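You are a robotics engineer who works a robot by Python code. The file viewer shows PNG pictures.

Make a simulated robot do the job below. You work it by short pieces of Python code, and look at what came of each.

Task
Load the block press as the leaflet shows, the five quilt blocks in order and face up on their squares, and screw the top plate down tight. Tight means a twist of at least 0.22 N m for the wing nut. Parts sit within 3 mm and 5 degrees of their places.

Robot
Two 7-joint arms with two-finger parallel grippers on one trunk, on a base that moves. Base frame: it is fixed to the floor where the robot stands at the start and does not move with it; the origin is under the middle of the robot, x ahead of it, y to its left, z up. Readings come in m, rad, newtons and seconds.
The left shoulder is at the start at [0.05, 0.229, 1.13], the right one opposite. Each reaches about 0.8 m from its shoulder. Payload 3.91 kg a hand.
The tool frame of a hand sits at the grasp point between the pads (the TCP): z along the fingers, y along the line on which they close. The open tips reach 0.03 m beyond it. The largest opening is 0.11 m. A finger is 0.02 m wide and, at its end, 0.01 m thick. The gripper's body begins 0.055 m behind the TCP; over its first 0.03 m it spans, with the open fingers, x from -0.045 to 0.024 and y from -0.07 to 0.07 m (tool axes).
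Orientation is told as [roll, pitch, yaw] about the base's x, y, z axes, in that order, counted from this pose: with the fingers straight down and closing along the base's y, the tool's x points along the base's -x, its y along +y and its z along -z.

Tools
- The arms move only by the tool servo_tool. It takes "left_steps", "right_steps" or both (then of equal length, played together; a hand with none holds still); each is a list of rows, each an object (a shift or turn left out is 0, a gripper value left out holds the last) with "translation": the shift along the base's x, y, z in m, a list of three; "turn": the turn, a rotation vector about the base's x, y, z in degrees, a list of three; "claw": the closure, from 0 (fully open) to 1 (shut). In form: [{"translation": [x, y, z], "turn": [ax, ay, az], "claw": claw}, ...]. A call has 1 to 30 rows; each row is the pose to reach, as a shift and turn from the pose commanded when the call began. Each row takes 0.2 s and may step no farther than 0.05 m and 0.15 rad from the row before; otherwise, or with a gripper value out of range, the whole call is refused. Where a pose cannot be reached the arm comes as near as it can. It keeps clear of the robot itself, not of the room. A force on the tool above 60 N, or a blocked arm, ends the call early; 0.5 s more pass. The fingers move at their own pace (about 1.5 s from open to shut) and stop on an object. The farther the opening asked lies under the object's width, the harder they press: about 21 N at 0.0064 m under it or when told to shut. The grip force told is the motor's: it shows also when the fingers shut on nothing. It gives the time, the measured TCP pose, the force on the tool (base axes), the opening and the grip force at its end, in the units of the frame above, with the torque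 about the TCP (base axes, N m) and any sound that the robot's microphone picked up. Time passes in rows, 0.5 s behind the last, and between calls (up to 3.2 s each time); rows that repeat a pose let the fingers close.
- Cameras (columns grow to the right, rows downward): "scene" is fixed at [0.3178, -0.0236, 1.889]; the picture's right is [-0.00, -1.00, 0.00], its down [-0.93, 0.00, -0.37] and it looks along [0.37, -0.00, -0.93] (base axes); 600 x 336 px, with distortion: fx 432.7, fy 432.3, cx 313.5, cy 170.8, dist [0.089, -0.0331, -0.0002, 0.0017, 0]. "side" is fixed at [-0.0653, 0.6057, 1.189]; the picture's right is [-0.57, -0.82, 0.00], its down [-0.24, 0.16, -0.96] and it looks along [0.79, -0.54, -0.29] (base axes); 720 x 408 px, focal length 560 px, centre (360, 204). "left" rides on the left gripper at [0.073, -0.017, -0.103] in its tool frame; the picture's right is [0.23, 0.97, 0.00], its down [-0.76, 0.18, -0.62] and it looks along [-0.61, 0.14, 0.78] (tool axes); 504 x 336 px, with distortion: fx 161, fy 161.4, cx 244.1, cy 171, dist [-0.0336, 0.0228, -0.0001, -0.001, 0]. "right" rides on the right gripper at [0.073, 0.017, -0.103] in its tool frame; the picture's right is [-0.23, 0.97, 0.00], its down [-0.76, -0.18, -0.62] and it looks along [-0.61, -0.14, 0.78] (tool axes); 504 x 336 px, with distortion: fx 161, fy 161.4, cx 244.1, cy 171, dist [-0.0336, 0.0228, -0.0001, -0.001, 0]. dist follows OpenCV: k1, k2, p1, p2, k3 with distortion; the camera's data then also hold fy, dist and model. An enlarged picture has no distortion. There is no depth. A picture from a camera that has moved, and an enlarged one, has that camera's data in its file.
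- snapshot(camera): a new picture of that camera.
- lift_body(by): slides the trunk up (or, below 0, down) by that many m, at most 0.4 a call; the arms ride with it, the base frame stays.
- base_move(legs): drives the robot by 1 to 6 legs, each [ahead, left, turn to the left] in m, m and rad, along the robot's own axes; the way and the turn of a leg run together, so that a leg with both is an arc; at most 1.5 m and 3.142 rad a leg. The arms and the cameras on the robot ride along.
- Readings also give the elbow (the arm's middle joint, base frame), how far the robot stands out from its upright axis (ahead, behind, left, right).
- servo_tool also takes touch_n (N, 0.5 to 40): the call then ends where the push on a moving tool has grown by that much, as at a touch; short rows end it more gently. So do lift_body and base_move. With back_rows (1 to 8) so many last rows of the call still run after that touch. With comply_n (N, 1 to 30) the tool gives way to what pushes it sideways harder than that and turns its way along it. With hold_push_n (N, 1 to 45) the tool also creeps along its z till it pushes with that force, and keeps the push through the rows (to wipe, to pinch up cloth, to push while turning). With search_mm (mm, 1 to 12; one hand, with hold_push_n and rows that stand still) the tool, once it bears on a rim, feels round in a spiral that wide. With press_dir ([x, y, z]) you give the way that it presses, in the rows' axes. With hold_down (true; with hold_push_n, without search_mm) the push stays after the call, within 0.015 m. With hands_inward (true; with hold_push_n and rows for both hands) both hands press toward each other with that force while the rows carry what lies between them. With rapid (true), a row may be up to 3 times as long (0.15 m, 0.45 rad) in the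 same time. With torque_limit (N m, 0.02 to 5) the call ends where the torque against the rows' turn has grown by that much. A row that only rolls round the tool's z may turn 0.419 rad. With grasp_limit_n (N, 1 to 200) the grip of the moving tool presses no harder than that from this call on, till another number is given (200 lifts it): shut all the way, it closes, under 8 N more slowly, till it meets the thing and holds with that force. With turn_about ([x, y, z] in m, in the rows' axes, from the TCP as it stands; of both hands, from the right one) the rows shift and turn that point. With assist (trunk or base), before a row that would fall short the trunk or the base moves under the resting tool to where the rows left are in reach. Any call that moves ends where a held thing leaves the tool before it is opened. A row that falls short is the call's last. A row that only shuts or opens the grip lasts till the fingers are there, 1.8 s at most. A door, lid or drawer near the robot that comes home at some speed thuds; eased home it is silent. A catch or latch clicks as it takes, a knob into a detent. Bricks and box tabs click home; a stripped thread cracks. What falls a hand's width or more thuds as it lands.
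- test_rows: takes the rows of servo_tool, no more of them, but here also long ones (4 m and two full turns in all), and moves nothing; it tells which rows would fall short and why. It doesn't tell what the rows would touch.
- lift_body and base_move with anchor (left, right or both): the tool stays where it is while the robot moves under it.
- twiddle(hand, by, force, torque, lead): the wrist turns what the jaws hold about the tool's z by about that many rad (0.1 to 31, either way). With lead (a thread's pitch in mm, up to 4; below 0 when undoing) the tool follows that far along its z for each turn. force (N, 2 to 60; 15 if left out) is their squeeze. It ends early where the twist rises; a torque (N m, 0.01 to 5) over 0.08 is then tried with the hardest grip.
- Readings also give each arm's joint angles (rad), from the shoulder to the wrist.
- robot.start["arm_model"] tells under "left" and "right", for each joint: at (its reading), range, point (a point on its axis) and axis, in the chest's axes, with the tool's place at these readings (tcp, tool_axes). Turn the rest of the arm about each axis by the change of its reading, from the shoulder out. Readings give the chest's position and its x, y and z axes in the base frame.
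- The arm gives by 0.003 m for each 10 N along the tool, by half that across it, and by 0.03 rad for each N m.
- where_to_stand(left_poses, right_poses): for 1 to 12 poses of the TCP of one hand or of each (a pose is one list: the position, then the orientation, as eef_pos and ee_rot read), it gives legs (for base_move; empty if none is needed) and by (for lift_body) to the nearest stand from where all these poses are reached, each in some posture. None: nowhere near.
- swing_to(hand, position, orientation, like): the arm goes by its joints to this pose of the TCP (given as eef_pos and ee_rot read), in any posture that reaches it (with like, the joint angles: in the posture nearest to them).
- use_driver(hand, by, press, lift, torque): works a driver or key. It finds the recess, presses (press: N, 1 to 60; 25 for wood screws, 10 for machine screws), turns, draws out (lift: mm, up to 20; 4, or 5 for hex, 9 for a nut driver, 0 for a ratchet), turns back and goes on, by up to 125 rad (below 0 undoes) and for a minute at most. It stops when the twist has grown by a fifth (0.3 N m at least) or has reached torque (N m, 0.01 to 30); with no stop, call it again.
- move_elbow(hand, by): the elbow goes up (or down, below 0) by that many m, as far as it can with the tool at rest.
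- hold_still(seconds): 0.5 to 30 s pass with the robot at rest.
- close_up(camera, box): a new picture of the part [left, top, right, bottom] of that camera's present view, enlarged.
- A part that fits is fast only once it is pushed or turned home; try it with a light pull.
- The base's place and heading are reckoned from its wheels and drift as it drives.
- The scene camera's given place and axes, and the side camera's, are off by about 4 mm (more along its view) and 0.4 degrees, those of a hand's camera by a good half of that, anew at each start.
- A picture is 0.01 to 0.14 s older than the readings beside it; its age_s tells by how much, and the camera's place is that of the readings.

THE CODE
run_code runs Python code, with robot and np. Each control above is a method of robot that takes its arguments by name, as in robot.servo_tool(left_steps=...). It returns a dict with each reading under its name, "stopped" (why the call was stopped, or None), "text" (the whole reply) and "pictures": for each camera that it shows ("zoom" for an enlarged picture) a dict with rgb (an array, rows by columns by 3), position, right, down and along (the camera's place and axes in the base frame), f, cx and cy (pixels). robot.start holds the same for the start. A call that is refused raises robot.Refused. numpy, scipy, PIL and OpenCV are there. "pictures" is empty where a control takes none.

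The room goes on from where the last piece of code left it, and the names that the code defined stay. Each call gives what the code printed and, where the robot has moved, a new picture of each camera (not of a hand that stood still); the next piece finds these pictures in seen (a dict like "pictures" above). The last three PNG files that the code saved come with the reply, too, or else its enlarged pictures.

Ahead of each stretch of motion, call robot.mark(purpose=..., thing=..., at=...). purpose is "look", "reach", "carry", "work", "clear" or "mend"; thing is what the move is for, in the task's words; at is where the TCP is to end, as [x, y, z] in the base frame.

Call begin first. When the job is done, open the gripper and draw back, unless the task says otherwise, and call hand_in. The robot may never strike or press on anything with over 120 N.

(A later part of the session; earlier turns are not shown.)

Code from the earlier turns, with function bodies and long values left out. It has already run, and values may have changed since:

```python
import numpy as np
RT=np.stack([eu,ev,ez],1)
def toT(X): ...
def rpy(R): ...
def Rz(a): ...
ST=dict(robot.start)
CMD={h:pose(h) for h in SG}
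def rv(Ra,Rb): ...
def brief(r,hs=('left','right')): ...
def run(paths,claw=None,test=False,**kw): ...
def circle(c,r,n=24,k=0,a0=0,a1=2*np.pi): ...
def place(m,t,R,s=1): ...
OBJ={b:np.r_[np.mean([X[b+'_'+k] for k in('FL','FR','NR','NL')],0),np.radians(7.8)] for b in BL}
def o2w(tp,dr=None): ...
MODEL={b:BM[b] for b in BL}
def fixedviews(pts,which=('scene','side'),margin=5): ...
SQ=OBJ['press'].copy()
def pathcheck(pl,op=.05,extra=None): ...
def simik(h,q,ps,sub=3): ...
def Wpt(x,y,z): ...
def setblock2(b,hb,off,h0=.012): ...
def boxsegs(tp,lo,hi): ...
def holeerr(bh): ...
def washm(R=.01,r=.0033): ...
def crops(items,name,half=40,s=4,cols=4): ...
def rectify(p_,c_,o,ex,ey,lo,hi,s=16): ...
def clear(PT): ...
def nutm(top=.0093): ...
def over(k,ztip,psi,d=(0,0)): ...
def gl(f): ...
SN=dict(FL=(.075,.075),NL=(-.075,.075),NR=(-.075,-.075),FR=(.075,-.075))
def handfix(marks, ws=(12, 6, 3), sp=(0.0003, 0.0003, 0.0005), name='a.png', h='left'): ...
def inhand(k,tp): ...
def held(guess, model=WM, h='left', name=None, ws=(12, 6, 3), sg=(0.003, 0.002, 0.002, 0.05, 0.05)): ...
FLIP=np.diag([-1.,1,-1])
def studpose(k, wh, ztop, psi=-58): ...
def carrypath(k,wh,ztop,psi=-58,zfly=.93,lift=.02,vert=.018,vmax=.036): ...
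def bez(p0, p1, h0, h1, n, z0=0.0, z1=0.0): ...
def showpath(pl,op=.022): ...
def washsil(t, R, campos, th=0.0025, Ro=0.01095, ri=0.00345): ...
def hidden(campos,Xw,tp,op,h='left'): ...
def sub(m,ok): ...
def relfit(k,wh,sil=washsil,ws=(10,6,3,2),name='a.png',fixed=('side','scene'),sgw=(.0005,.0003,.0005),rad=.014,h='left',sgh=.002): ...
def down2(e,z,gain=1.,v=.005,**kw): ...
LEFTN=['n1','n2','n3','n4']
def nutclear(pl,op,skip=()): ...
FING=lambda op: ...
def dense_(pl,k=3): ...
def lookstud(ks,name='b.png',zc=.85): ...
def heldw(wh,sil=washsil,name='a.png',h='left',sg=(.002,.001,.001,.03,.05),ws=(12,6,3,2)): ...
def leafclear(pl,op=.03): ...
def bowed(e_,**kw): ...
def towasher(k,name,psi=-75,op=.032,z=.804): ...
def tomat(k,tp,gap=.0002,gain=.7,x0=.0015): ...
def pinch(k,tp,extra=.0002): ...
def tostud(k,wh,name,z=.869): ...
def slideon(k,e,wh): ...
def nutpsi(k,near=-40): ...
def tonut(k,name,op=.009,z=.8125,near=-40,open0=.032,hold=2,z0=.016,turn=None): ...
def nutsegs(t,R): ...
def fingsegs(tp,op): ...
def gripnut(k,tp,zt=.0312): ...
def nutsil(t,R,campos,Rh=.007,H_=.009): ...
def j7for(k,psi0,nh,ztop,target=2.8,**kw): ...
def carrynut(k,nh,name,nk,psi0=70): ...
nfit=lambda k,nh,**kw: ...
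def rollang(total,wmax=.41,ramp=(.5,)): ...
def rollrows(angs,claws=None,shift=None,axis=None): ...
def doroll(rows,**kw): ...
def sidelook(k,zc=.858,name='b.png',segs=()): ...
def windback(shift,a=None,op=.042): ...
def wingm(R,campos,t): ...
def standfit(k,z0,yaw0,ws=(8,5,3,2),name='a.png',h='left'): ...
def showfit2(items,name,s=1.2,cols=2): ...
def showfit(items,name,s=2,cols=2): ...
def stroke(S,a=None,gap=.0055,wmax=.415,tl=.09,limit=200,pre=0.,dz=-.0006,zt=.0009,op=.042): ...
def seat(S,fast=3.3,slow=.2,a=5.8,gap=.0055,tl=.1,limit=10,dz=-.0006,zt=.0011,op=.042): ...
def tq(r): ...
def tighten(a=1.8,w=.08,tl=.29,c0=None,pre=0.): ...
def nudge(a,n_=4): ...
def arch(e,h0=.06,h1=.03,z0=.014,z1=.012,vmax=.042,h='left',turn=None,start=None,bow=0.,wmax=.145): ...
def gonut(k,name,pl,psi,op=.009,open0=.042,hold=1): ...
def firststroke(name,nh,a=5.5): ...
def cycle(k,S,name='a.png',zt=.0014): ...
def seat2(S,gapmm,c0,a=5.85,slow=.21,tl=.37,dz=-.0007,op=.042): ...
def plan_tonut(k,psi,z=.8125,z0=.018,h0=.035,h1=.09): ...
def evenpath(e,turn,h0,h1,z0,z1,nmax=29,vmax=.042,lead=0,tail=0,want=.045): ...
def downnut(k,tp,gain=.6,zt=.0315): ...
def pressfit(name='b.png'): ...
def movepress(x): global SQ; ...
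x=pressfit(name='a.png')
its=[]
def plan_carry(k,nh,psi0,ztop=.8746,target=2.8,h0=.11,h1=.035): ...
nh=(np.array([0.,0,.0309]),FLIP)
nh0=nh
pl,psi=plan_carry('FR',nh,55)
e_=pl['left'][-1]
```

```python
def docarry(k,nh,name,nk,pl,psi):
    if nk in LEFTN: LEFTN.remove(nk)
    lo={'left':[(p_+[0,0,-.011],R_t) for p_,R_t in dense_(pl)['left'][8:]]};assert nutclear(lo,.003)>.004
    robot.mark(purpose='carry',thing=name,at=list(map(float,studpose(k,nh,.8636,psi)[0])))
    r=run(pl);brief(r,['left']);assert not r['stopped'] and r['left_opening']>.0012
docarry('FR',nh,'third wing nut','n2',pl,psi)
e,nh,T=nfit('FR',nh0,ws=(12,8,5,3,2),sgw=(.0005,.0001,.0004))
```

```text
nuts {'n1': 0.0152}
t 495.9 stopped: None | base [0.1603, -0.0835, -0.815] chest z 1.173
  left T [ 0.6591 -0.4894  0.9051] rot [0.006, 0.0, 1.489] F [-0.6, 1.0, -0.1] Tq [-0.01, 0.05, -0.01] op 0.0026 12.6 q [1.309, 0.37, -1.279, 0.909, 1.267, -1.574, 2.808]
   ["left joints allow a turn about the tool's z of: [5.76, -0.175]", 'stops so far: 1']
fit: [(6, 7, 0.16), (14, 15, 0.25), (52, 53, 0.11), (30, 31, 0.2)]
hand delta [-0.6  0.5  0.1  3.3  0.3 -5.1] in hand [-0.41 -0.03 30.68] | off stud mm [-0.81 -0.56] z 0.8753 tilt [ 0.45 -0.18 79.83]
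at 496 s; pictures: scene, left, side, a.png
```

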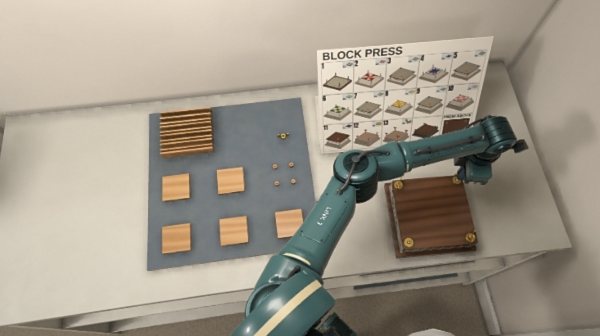

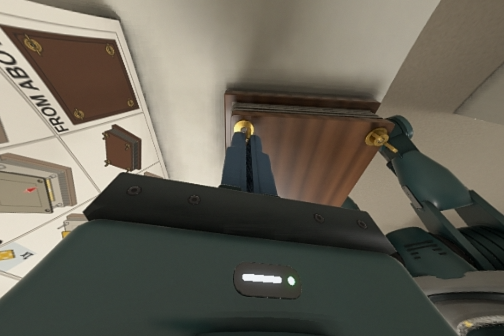

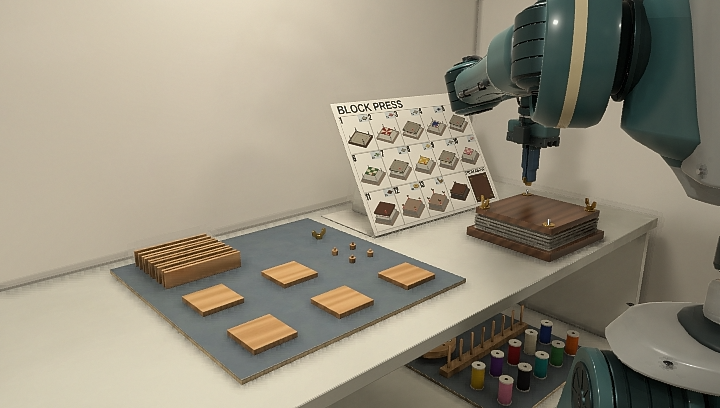

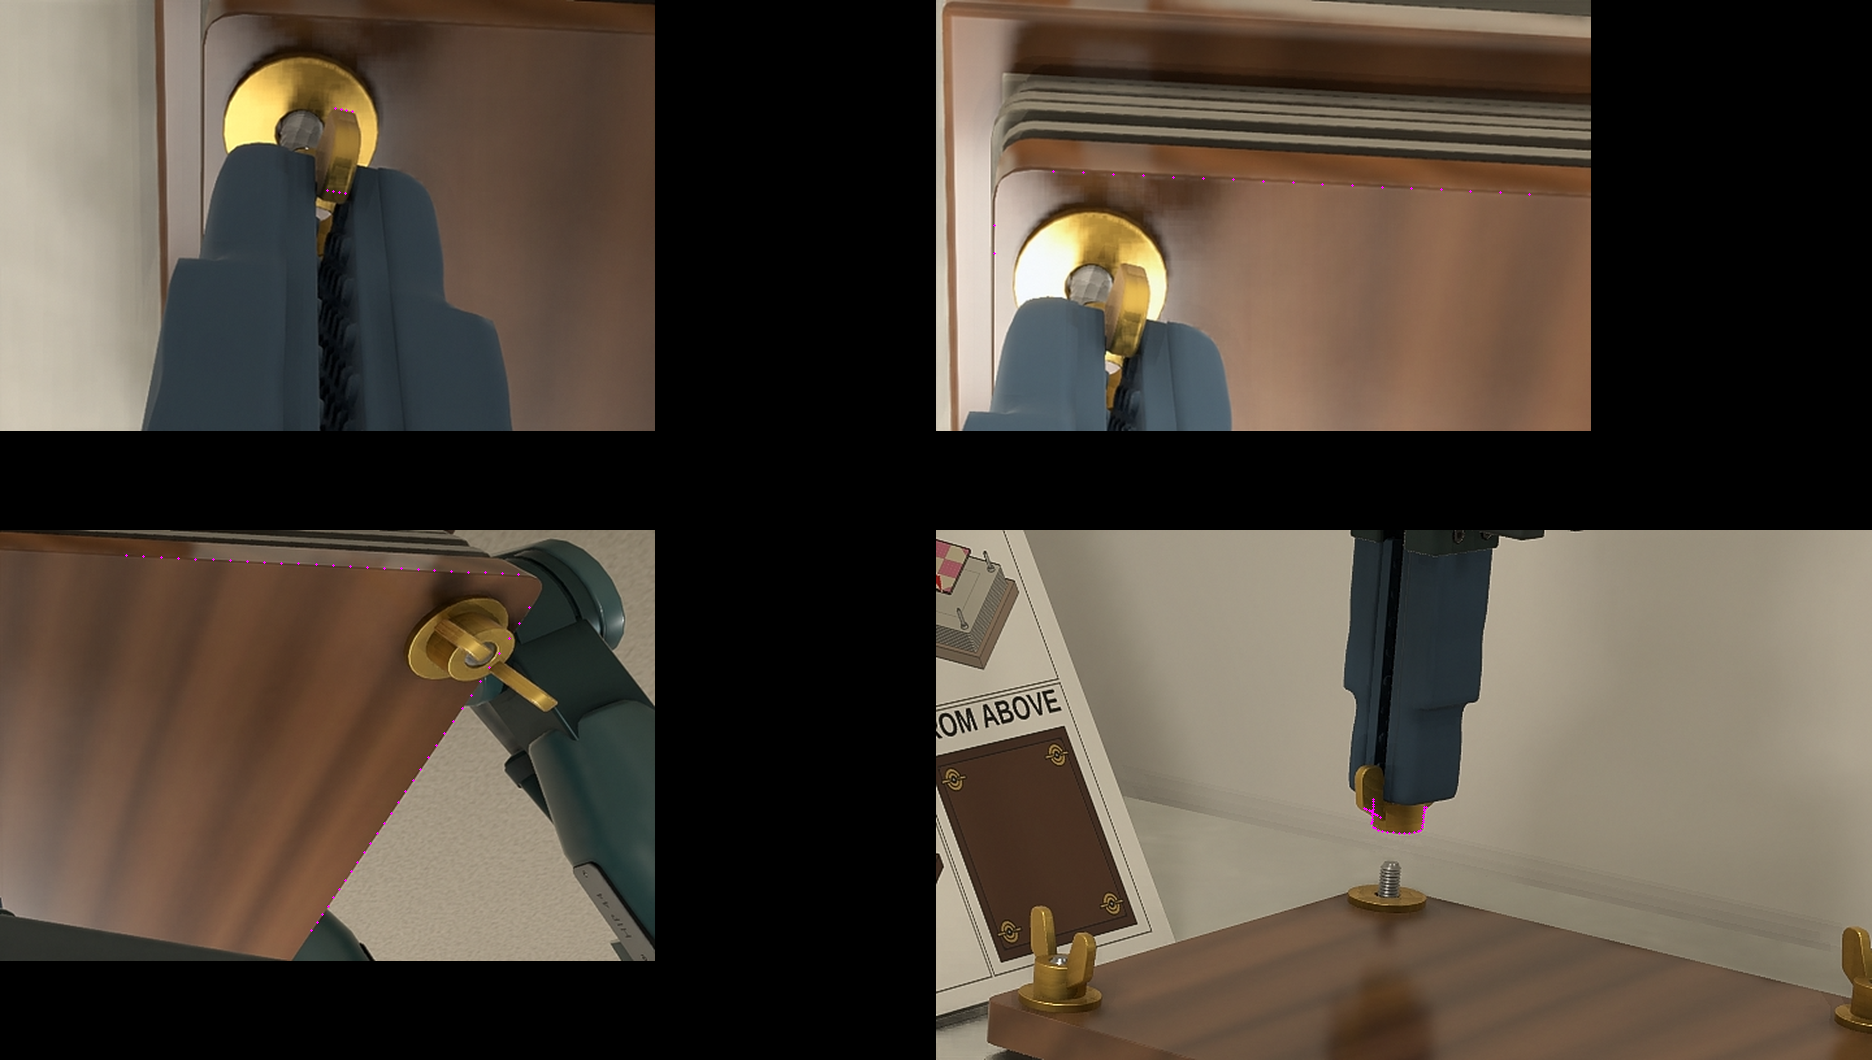

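```python
nh0=(np.array([-.0004,0,.0307]),FLIP)
r=down2(e,.8668,gain=.55,v=.003)
e,nh,T=nfit('FR',nh0,ws=(8,5,3,2),sgw=(.0003,.0001,.0002))
sidelook('FR',segs=[[Wpt(*SN['FR'],.846),Wpt(*SN['FR'],.872)]])
```

```text
t 496.8 stopped: None | base [0.1603, -0.0835, -0.815] chest z 1.173
  left T [ 0.6566 -0.4896  0.8982] rot [0.004, 0.002, 1.488] F [-0.3, 0.1, -0.4] Tq [-0.01, 0.0, -0.02] op 0.0026 12.8 q [1.297, 0.365, -1.281, 0.899, 1.26, -1.559, 2.803]
   ["left joints allow a turn about the tool's z of: [5.76, -0.175]", 'stops so far: 1']
fit: [(3, 7, 1.01), (13, 17, 0.12), (45, 49, 0.11), (29, 34, 0.3)]
hand delta [ 0.2  0.5 -0.1  1.6 -1.  -3.9] in hand [-0.24  0.04 30.74] | off stud mm [-1.57 -0.87] z 0.8674 tilt [ 0.26 -0.04 79.84]
at 497 s; pictures: scene, left, side, a.png, b.png
```

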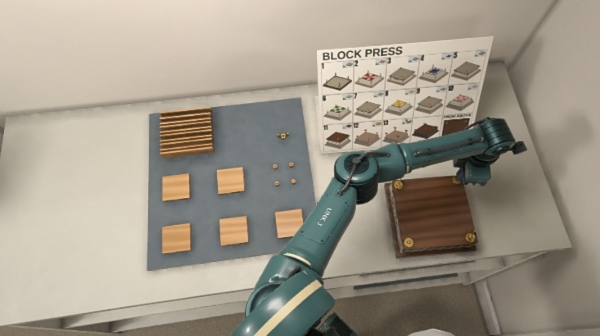

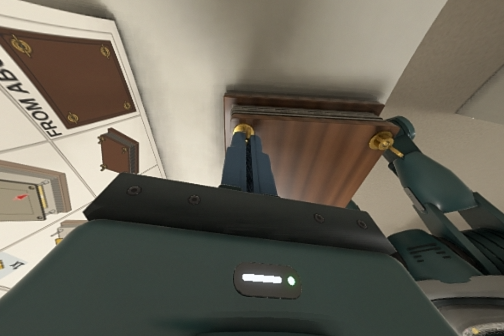

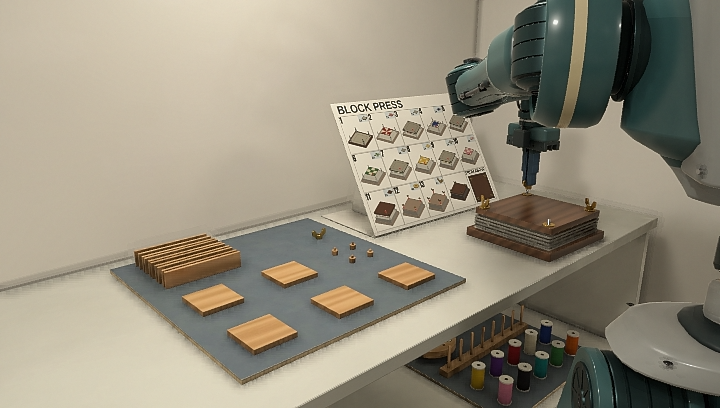

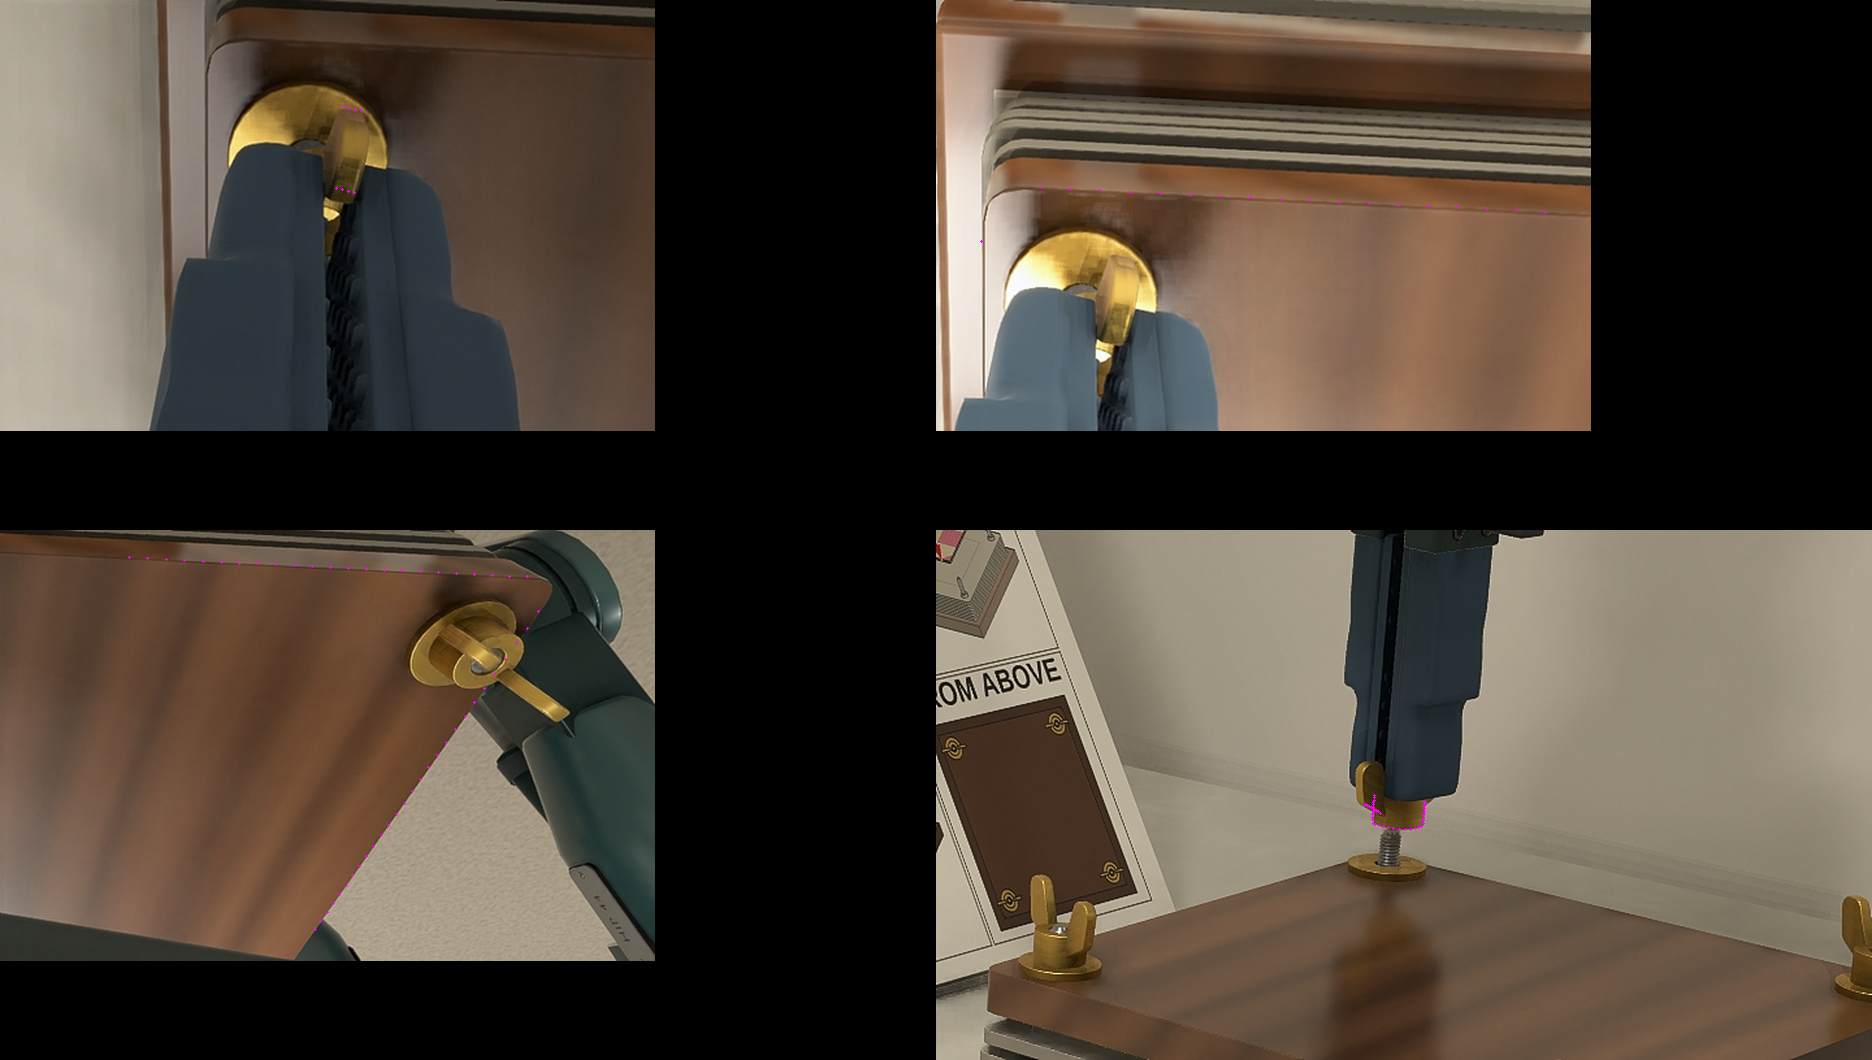

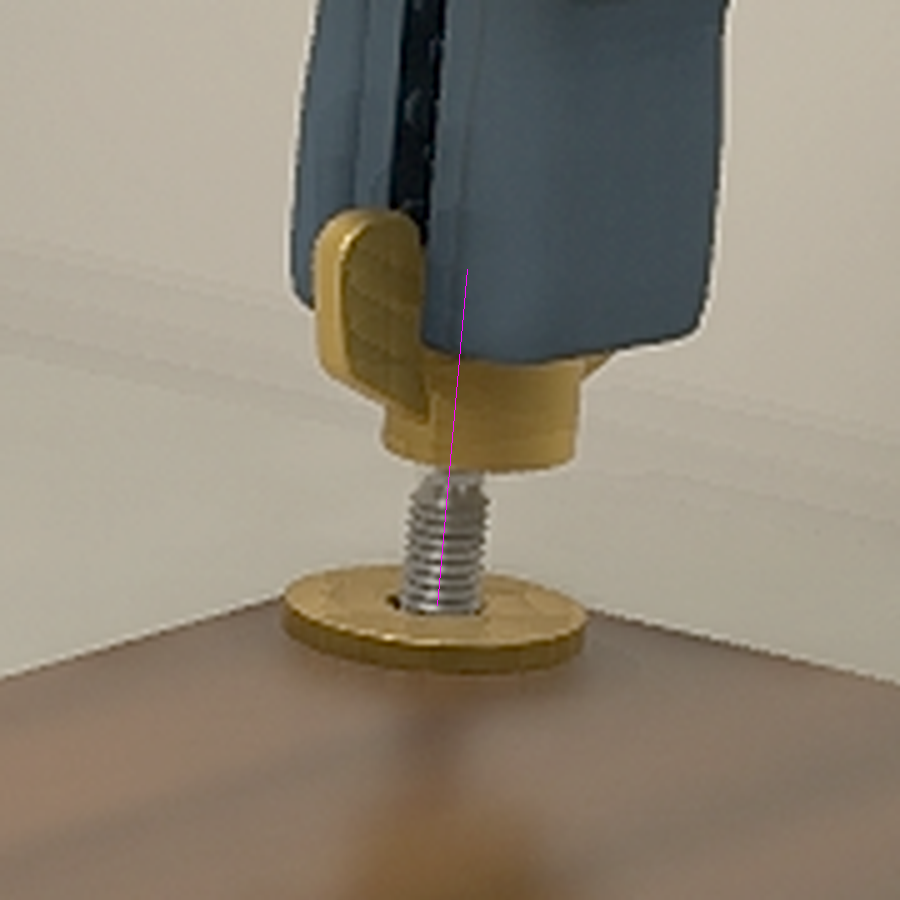

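```python
r=down2(e,.8660,gain=.7,v=.001,touch_n=3)
e,nh,T=nfit('FR',nh0,ws=(8,5,3,2),sgw=(.0003,.0001,.0002),name=None)
sidelook('FR',segs=[[Wpt(*SN['FR'],.846),Wpt(*SN['FR'],.872)]])
```

```text
t 497.5 stopped: None | base [0.1603, -0.0835, -0.815] chest z 1.1729
  left T [ 0.6609 -0.4874  0.8961] rot [0.007, -0.001, 1.488] F [-0.4, 0.3, -0.8] Tq [0.02, -0.02, 0.0] op 0.0026 12.8 q [1.295, 0.37, -1.279, 0.899, 1.26, -1.557, 2.796]
   ["left joints allow a turn about the tool's z of: [5.76, -0.175]", 'stops so far: 1']
fit: [(4, 5, 0.17), (14, 17, 0.21), (45, 50, 0.1), (30, 34, 0.25)]
hand delta [-1.   0.3  0.3  0.8 -1.1 -3.1] in hand [-0.4   0.01 30.67] | off stud mm [0.59 0.94] z 0.8664 tilt [ 0.34 -0.   79.88]
at 498 s; pictures: scene, side, b.png
```

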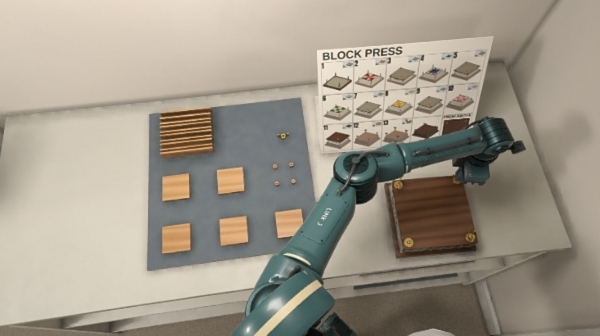

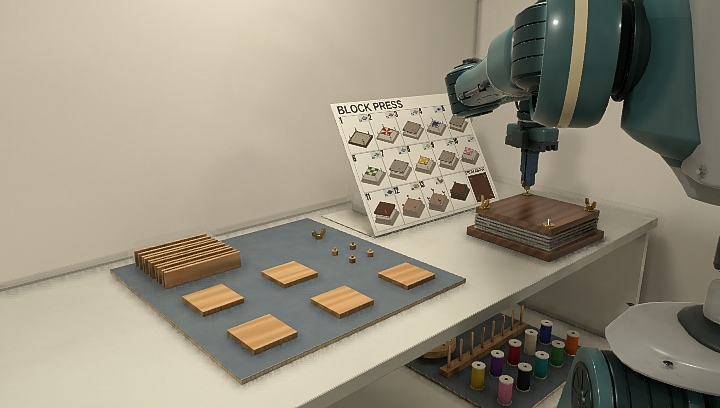

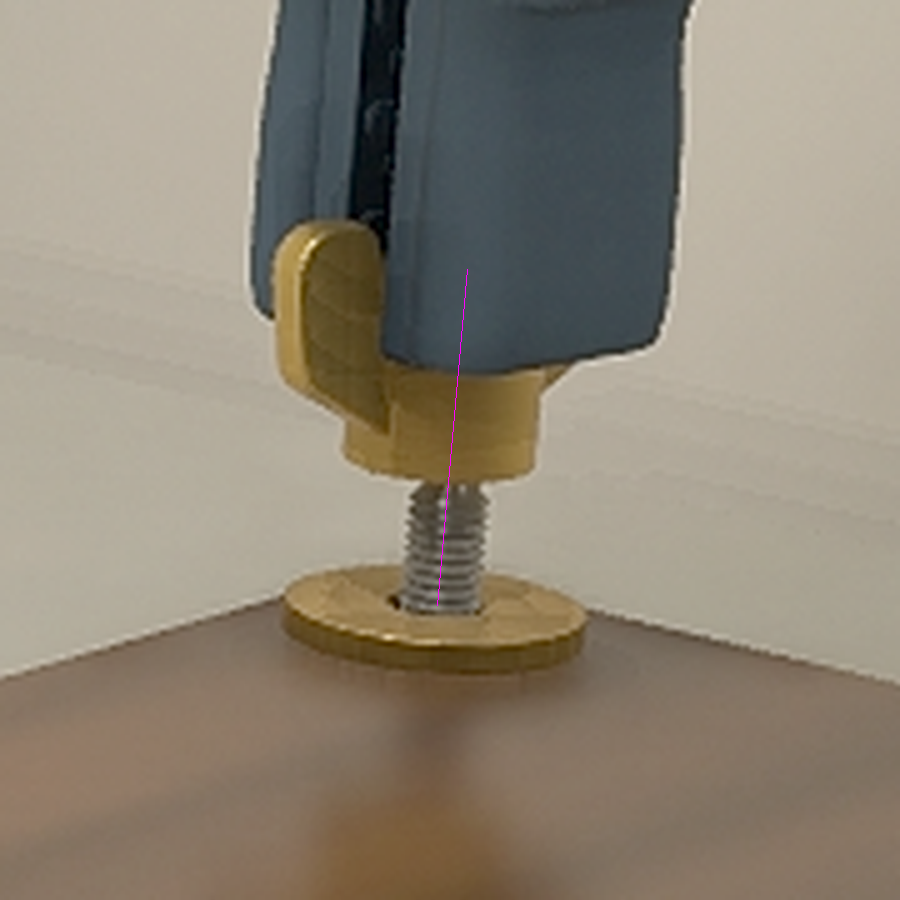

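```python
r=down2(e,.8616,gain=.25,v=.0011,touch_n=3)
e,nh,T=nfit('FR',nh0,ws=(8,5,3,2),sgw=(.0003,.0001,.0002),name=None)
sidelook('FR',segs=[[Wpt(*SN['FR'],.846),Wpt(*SN['FR'],.872)]])
```

```text
t 498.8 stopped: None | base [0.1603, -0.0835, -0.815] chest z 1.1729
  left T [ 0.6606 -0.4881  0.8904] rot [0.007, -0.001, 1.488] F [-0.4, -0.6, -0.7] Tq [-0.03, -0.03, 0.01] op 0.0026 12.5 q [1.286, 0.363, -1.281, 0.885, 1.255, -1.546, 2.791]
   ["left joints allow a turn about the tool's z of: [5.76, -0.175]", 'stops so far: 1']
fit: [(4, 5, 0.51), (15, 18, 0.15), (45, 49, 0.06), (28, 37, 0.33)]
hand delta [-1.   0.5  0.1  0.1  2.3 -2.9] in hand [-0.27  0.   30.72] | off stud mm [0.48 0.15] z 0.86 tilt [ 0.55 -0.   79.88]
at 499 s; pictures: scene, left, side, b.png
```

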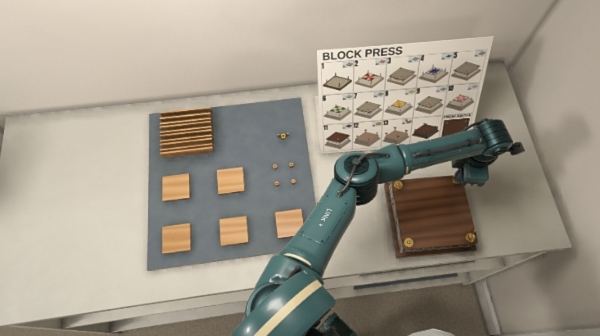

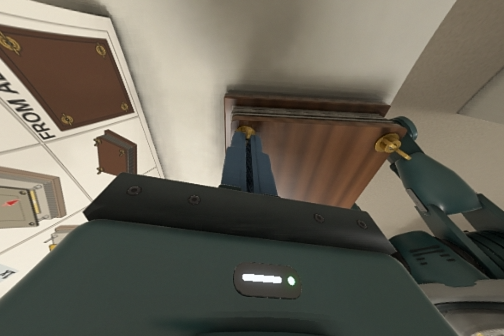

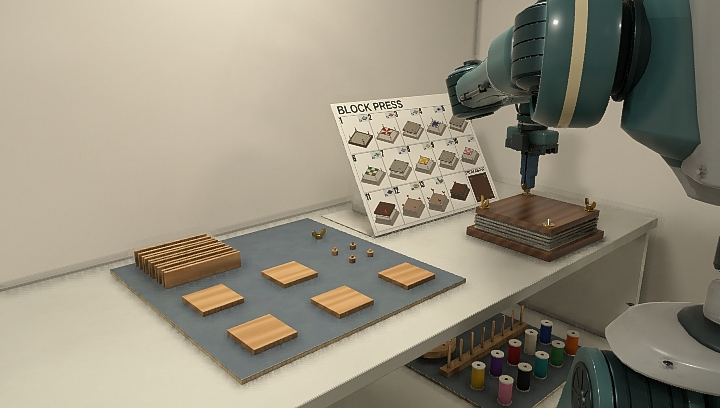

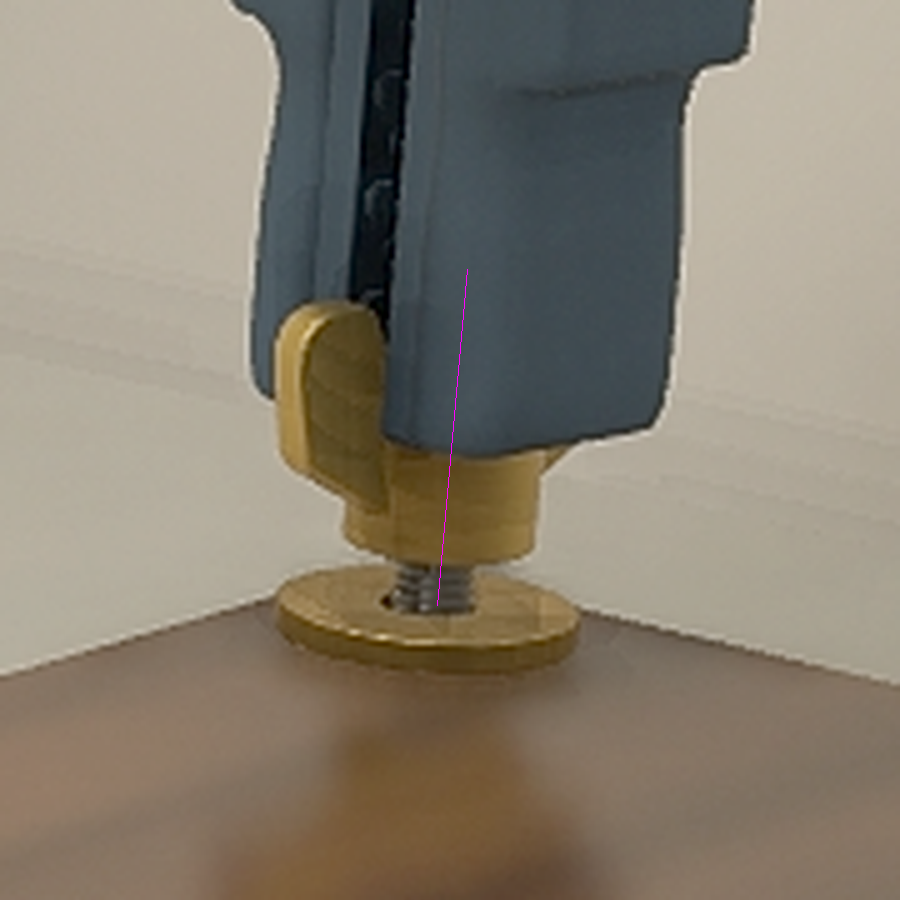

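```python
r=firststroke('third wing nut',nh,5.55);tq(r)
yawN=rpy(o2w(CMD['left'])[1])[2]
x=pressfit(name='a.png')
sidelook('FR',segs=[[Wpt(*SN['FR'],.846),Wpt(*SN['FR'],.872)]])
```

```text
t 503.1 stopped: None | base [0.1603, -0.0835, -0.815] chest z 1.173
  left T [ 0.6599 -0.4879  0.8892] rot [0.01, 0.003, 2.226] F [-0.9, -1.1, 5.0] Tq [0.06, 0.04, 0.01] op 0.0026 12.6 q [1.319, 0.379, -1.367, 0.894, 1.328, -1.501, -2.742]
   ["left joints allow a turn about the tool's z of: [0.175, -5.934]", 'stops so far: 1']
   Tz 0.01 F [-0.9, -1.1, 5.0] op 0.0026 grip 12.6 | []
fit: [(152, 157, 0.11), (148, 154, 0.13)]
plate shift mm [0.22 0.19] turn deg 0.17 dz 0.04
at 503 s; pictures: scene, left, side, a.png, b.png
```

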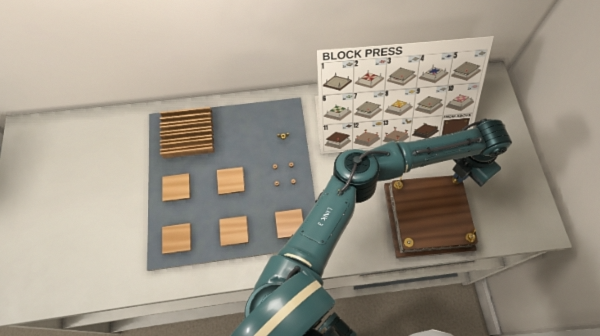

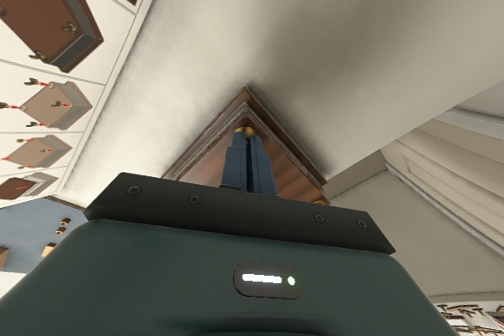

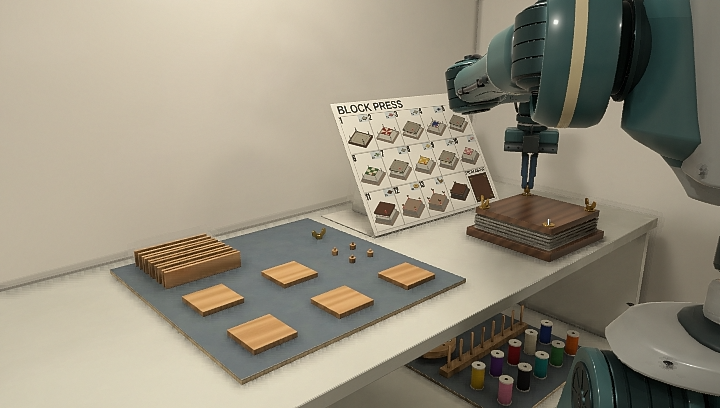

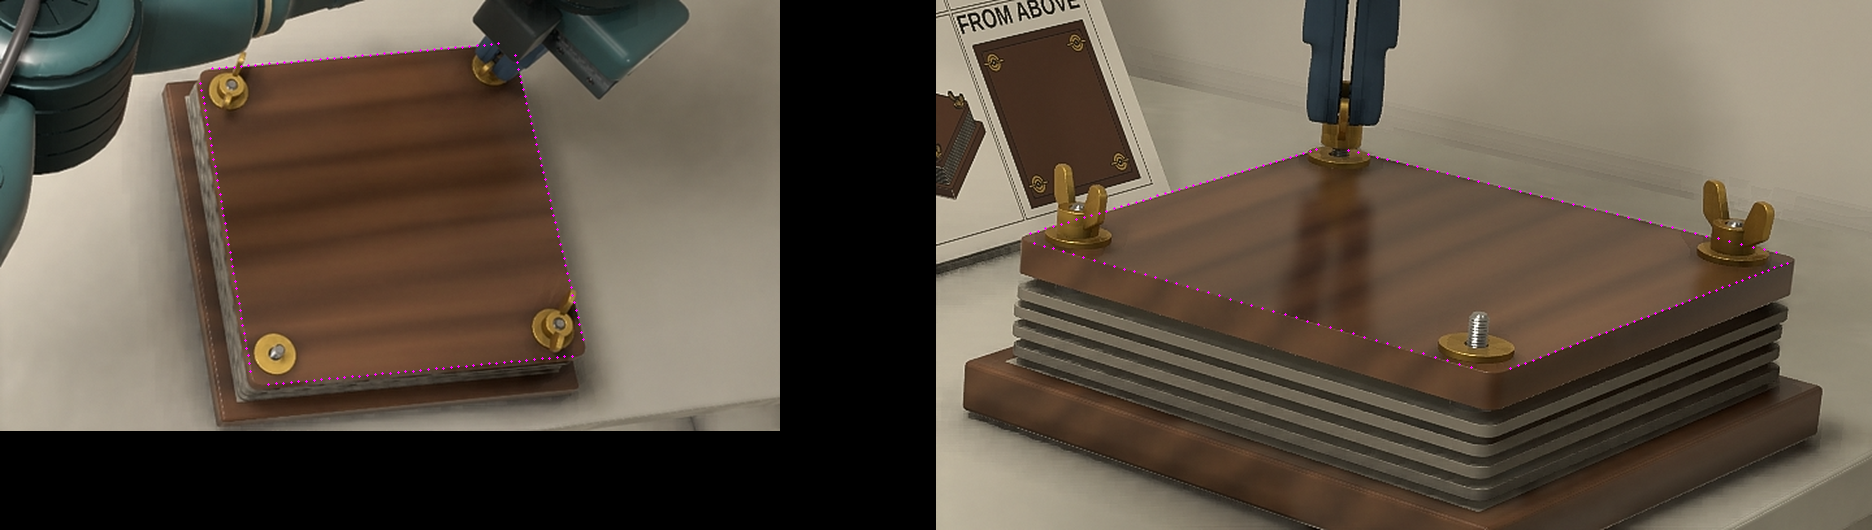

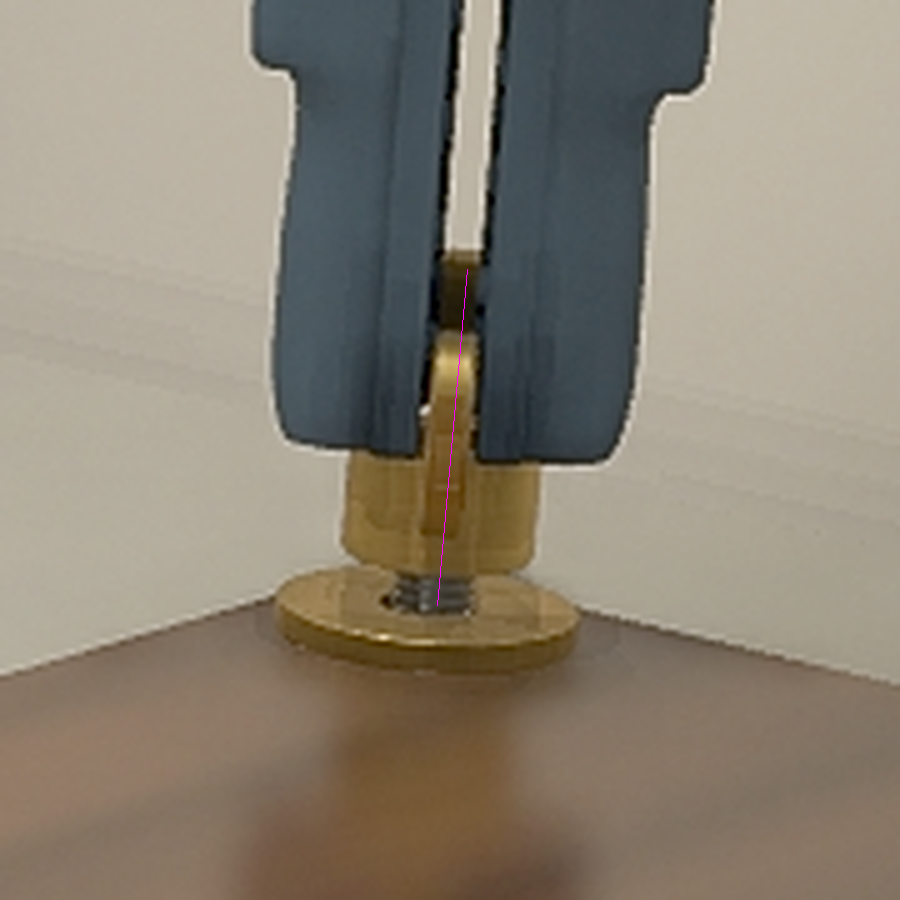

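```python
movepress(x)
r=windback([0,0,.0026],a=5.7)
S=standfit('FR',.859,yawN)
```

```text
t 506.8 stopped: None | base [0.1603, -0.0835, -0.815] chest z 1.1718
  left T [ 0.6603 -0.4883  0.8894] rot [0.005, 0.004, 1.642] F [0.2, 0.3, -0.2] Tq [0.0, 0.0, -0.01] op 0.0414 0.1 q [1.152, 0.3, -0.93, 0.887, 0.948, -1.674, 2.88]
   ["left joints allow a turn about the tool's z of: [5.934, -0.175]", 'stops so far: 1']
fit: [(28, 38, 0.57), (55, 69, 0.18), (34, 34, 0.13)]
nut top 0.85926 gap 4.06 xy [-0.1  -0.13] | tips-nut mm [ 0.69 -0.29  0.69] wings vs jaws deg 34.7
at 507 s; pictures: scene, left, side, a.png
```

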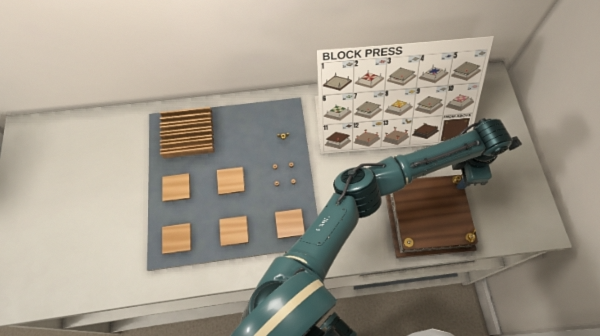

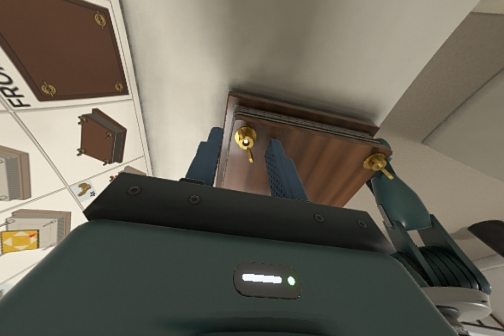

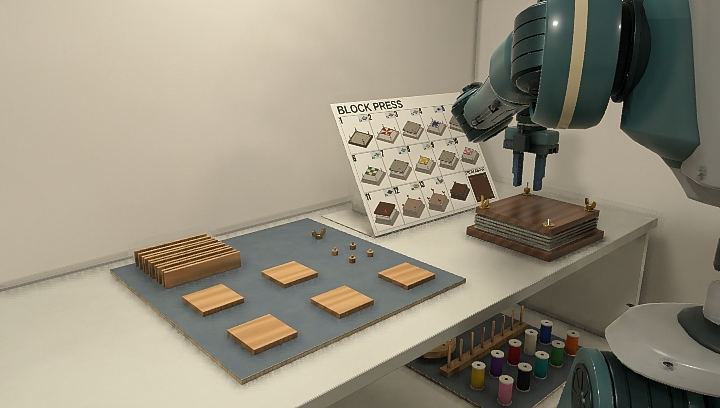

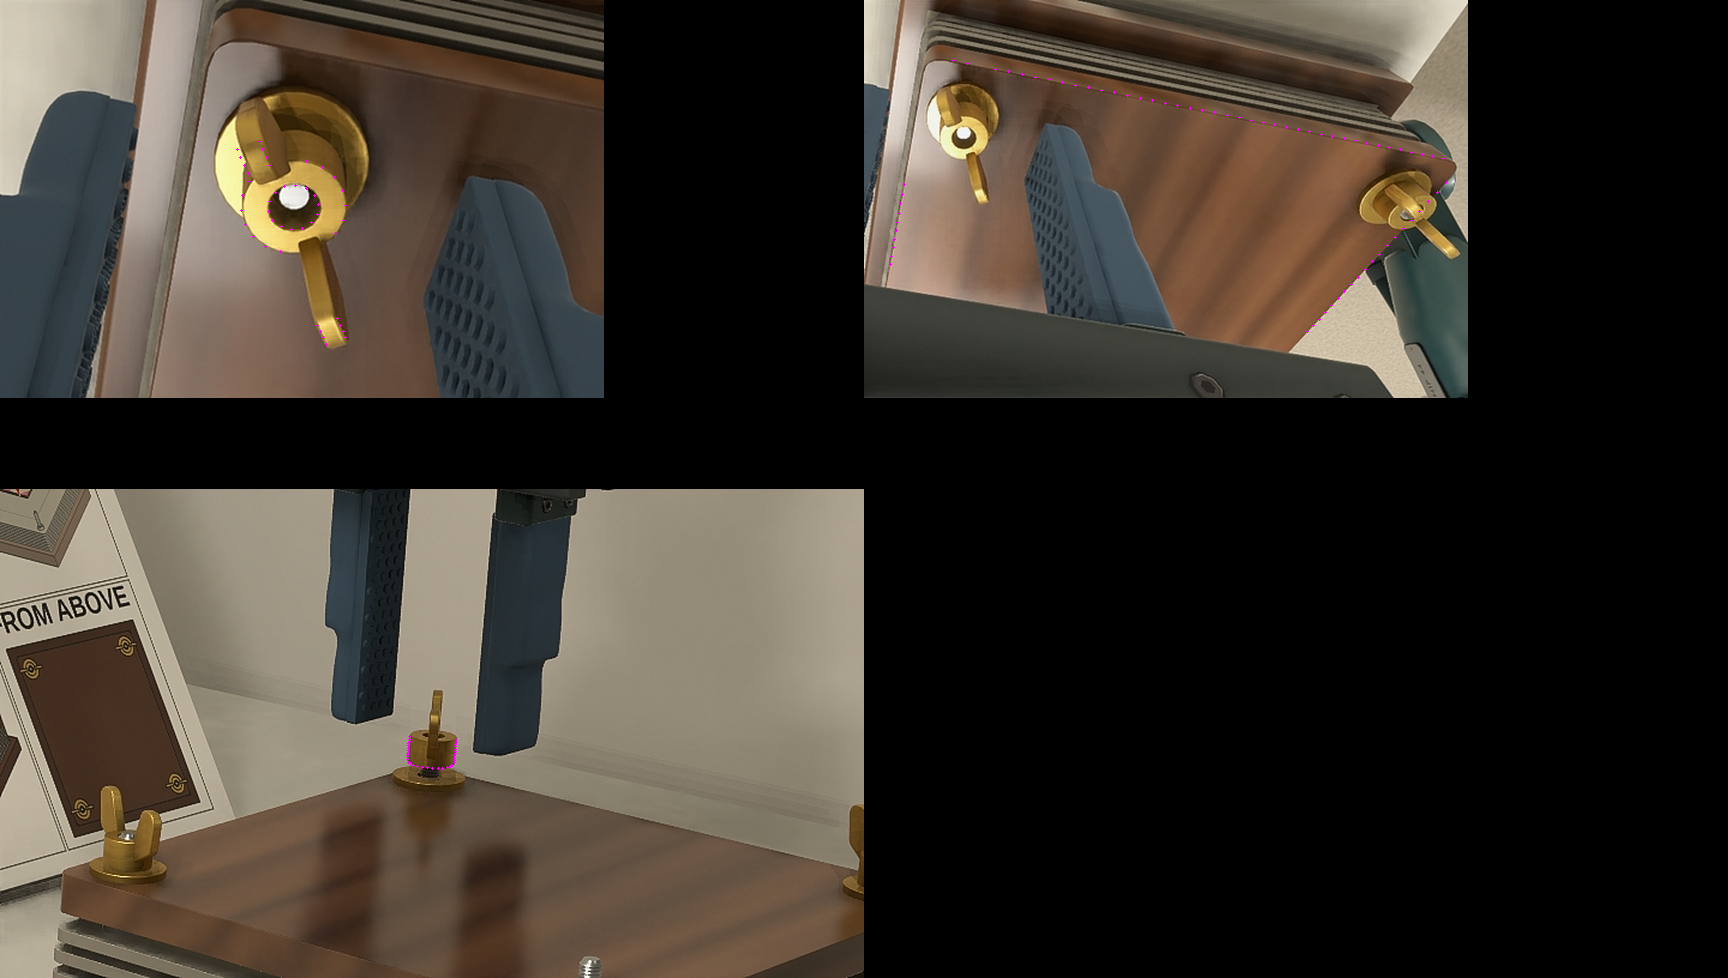

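```python
def cycle(k,S,name='a.png',zt=.0014,dz=-.0007):
    r=stroke(S,zt=zt,dz=dz);assert not r['stopped']
    yN=rpy(o2w(CMD['left'])[1])[2]+np.radians(7)
    r=windback([0,0,0]);assert not r['stopped']
    S2=standfit(k,S['z']-.001,yN,name=name);print('   tips by reading',round((r['left_eef_pos'][2]-.03-S2['z'])*1000,2));return S2
S=cycle('FR',S,name=None)
assert 2.7<(S['z']-.8552)*1000<3.4 and np.abs(S['off']).max()<.003
S=cycle('FR',S)
```

```text
t 510.8 stopped: None | base [0.1603, -0.0835, -0.815] chest z 1.1714
  left T [ 0.66   -0.4878  0.8887] rot [0.011, 0.005, 2.122] F [-1.0, -1.2, -0.1] Tq [0.0, 0.05, 0.02] op 0.0061 1.5 q [1.326, 0.38, -1.381, 0.897, 1.342, -1.499, -2.843]
   ["left joints allow a turn about the tool's z of: [0.175, -5.934]", 'stops so far: 1']
t 515.1 stopped: None | base [0.1603, -0.0835, -0.815] chest z 1.169
  left T [ 0.6598 -0.4882  0.8901] rot [0.004, 0.001, 1.639] F [0.6, -0.4, 0.3] Tq [0.0, 0.03, -0.03] op 0.0418 0.0 q [1.164, 0.309, -0.96, 0.89, 0.976, -1.667, 2.885]
   ["left joints allow a turn about the tool's z of: [5.934, -0.175]", 'stops so far: 1']
fit: [(26, 39, 0.58), (53, 68, 0.19), (34, 34, 0.16)]
nut top 0.85825 gap 3.05 xy [-0.09 -0.12] | tips-nut mm [ 0.67 -0.09  0.67] wings vs jaws deg 37.6
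   tips by reading 1.85
t 520.0 stopped: None | base [0.1603, -0.0836, -0.815] chest z 1.1706
  left T [ 0.6593 -0.4884  0.8902] rot [0.007, 0.004, 2.12] F [-0.3, -1.4, -0.1] Tq [-0.09, 0.02, 0.08] op 0.0062 1.8 q [1.314, 0.377, -1.353, 0.897, 1.312, -1.511, -2.845]
   ["left joints allow a turn about the tool's z of: [0.175, -5.934]", 'stops so far: 1']
t 524.0 stopped: None | base [0.1603, -0.0835, -0.815] chest z 1.171
  left T [ 0.6589 -0.4883  0.8892] rot [0.003, 0.001, 1.64] F [0.4, -0.1, -0.1] Tq [-0.01, 0.01, -0.02] op 0.0423 0.0 q [1.157, 0.307, -0.949, 0.894, 0.963, -1.667, 2.887]
   ["left joints allow a turn about the tool's z of: [5.934, -0.175]", 'stops so far: 1']
fit: [(23, 39, 0.62), (52, 67, 0.21), (30, 33, 0.17)]
nut top 0.85723 gap 2.03 xy [-0.09 -0.09] | tips-nut mm [-0.41 -0.62  2.05] wings vs jaws deg 37.8
   tips by reading 1.97
at 524 s; pictures: scene, side, a.png
```

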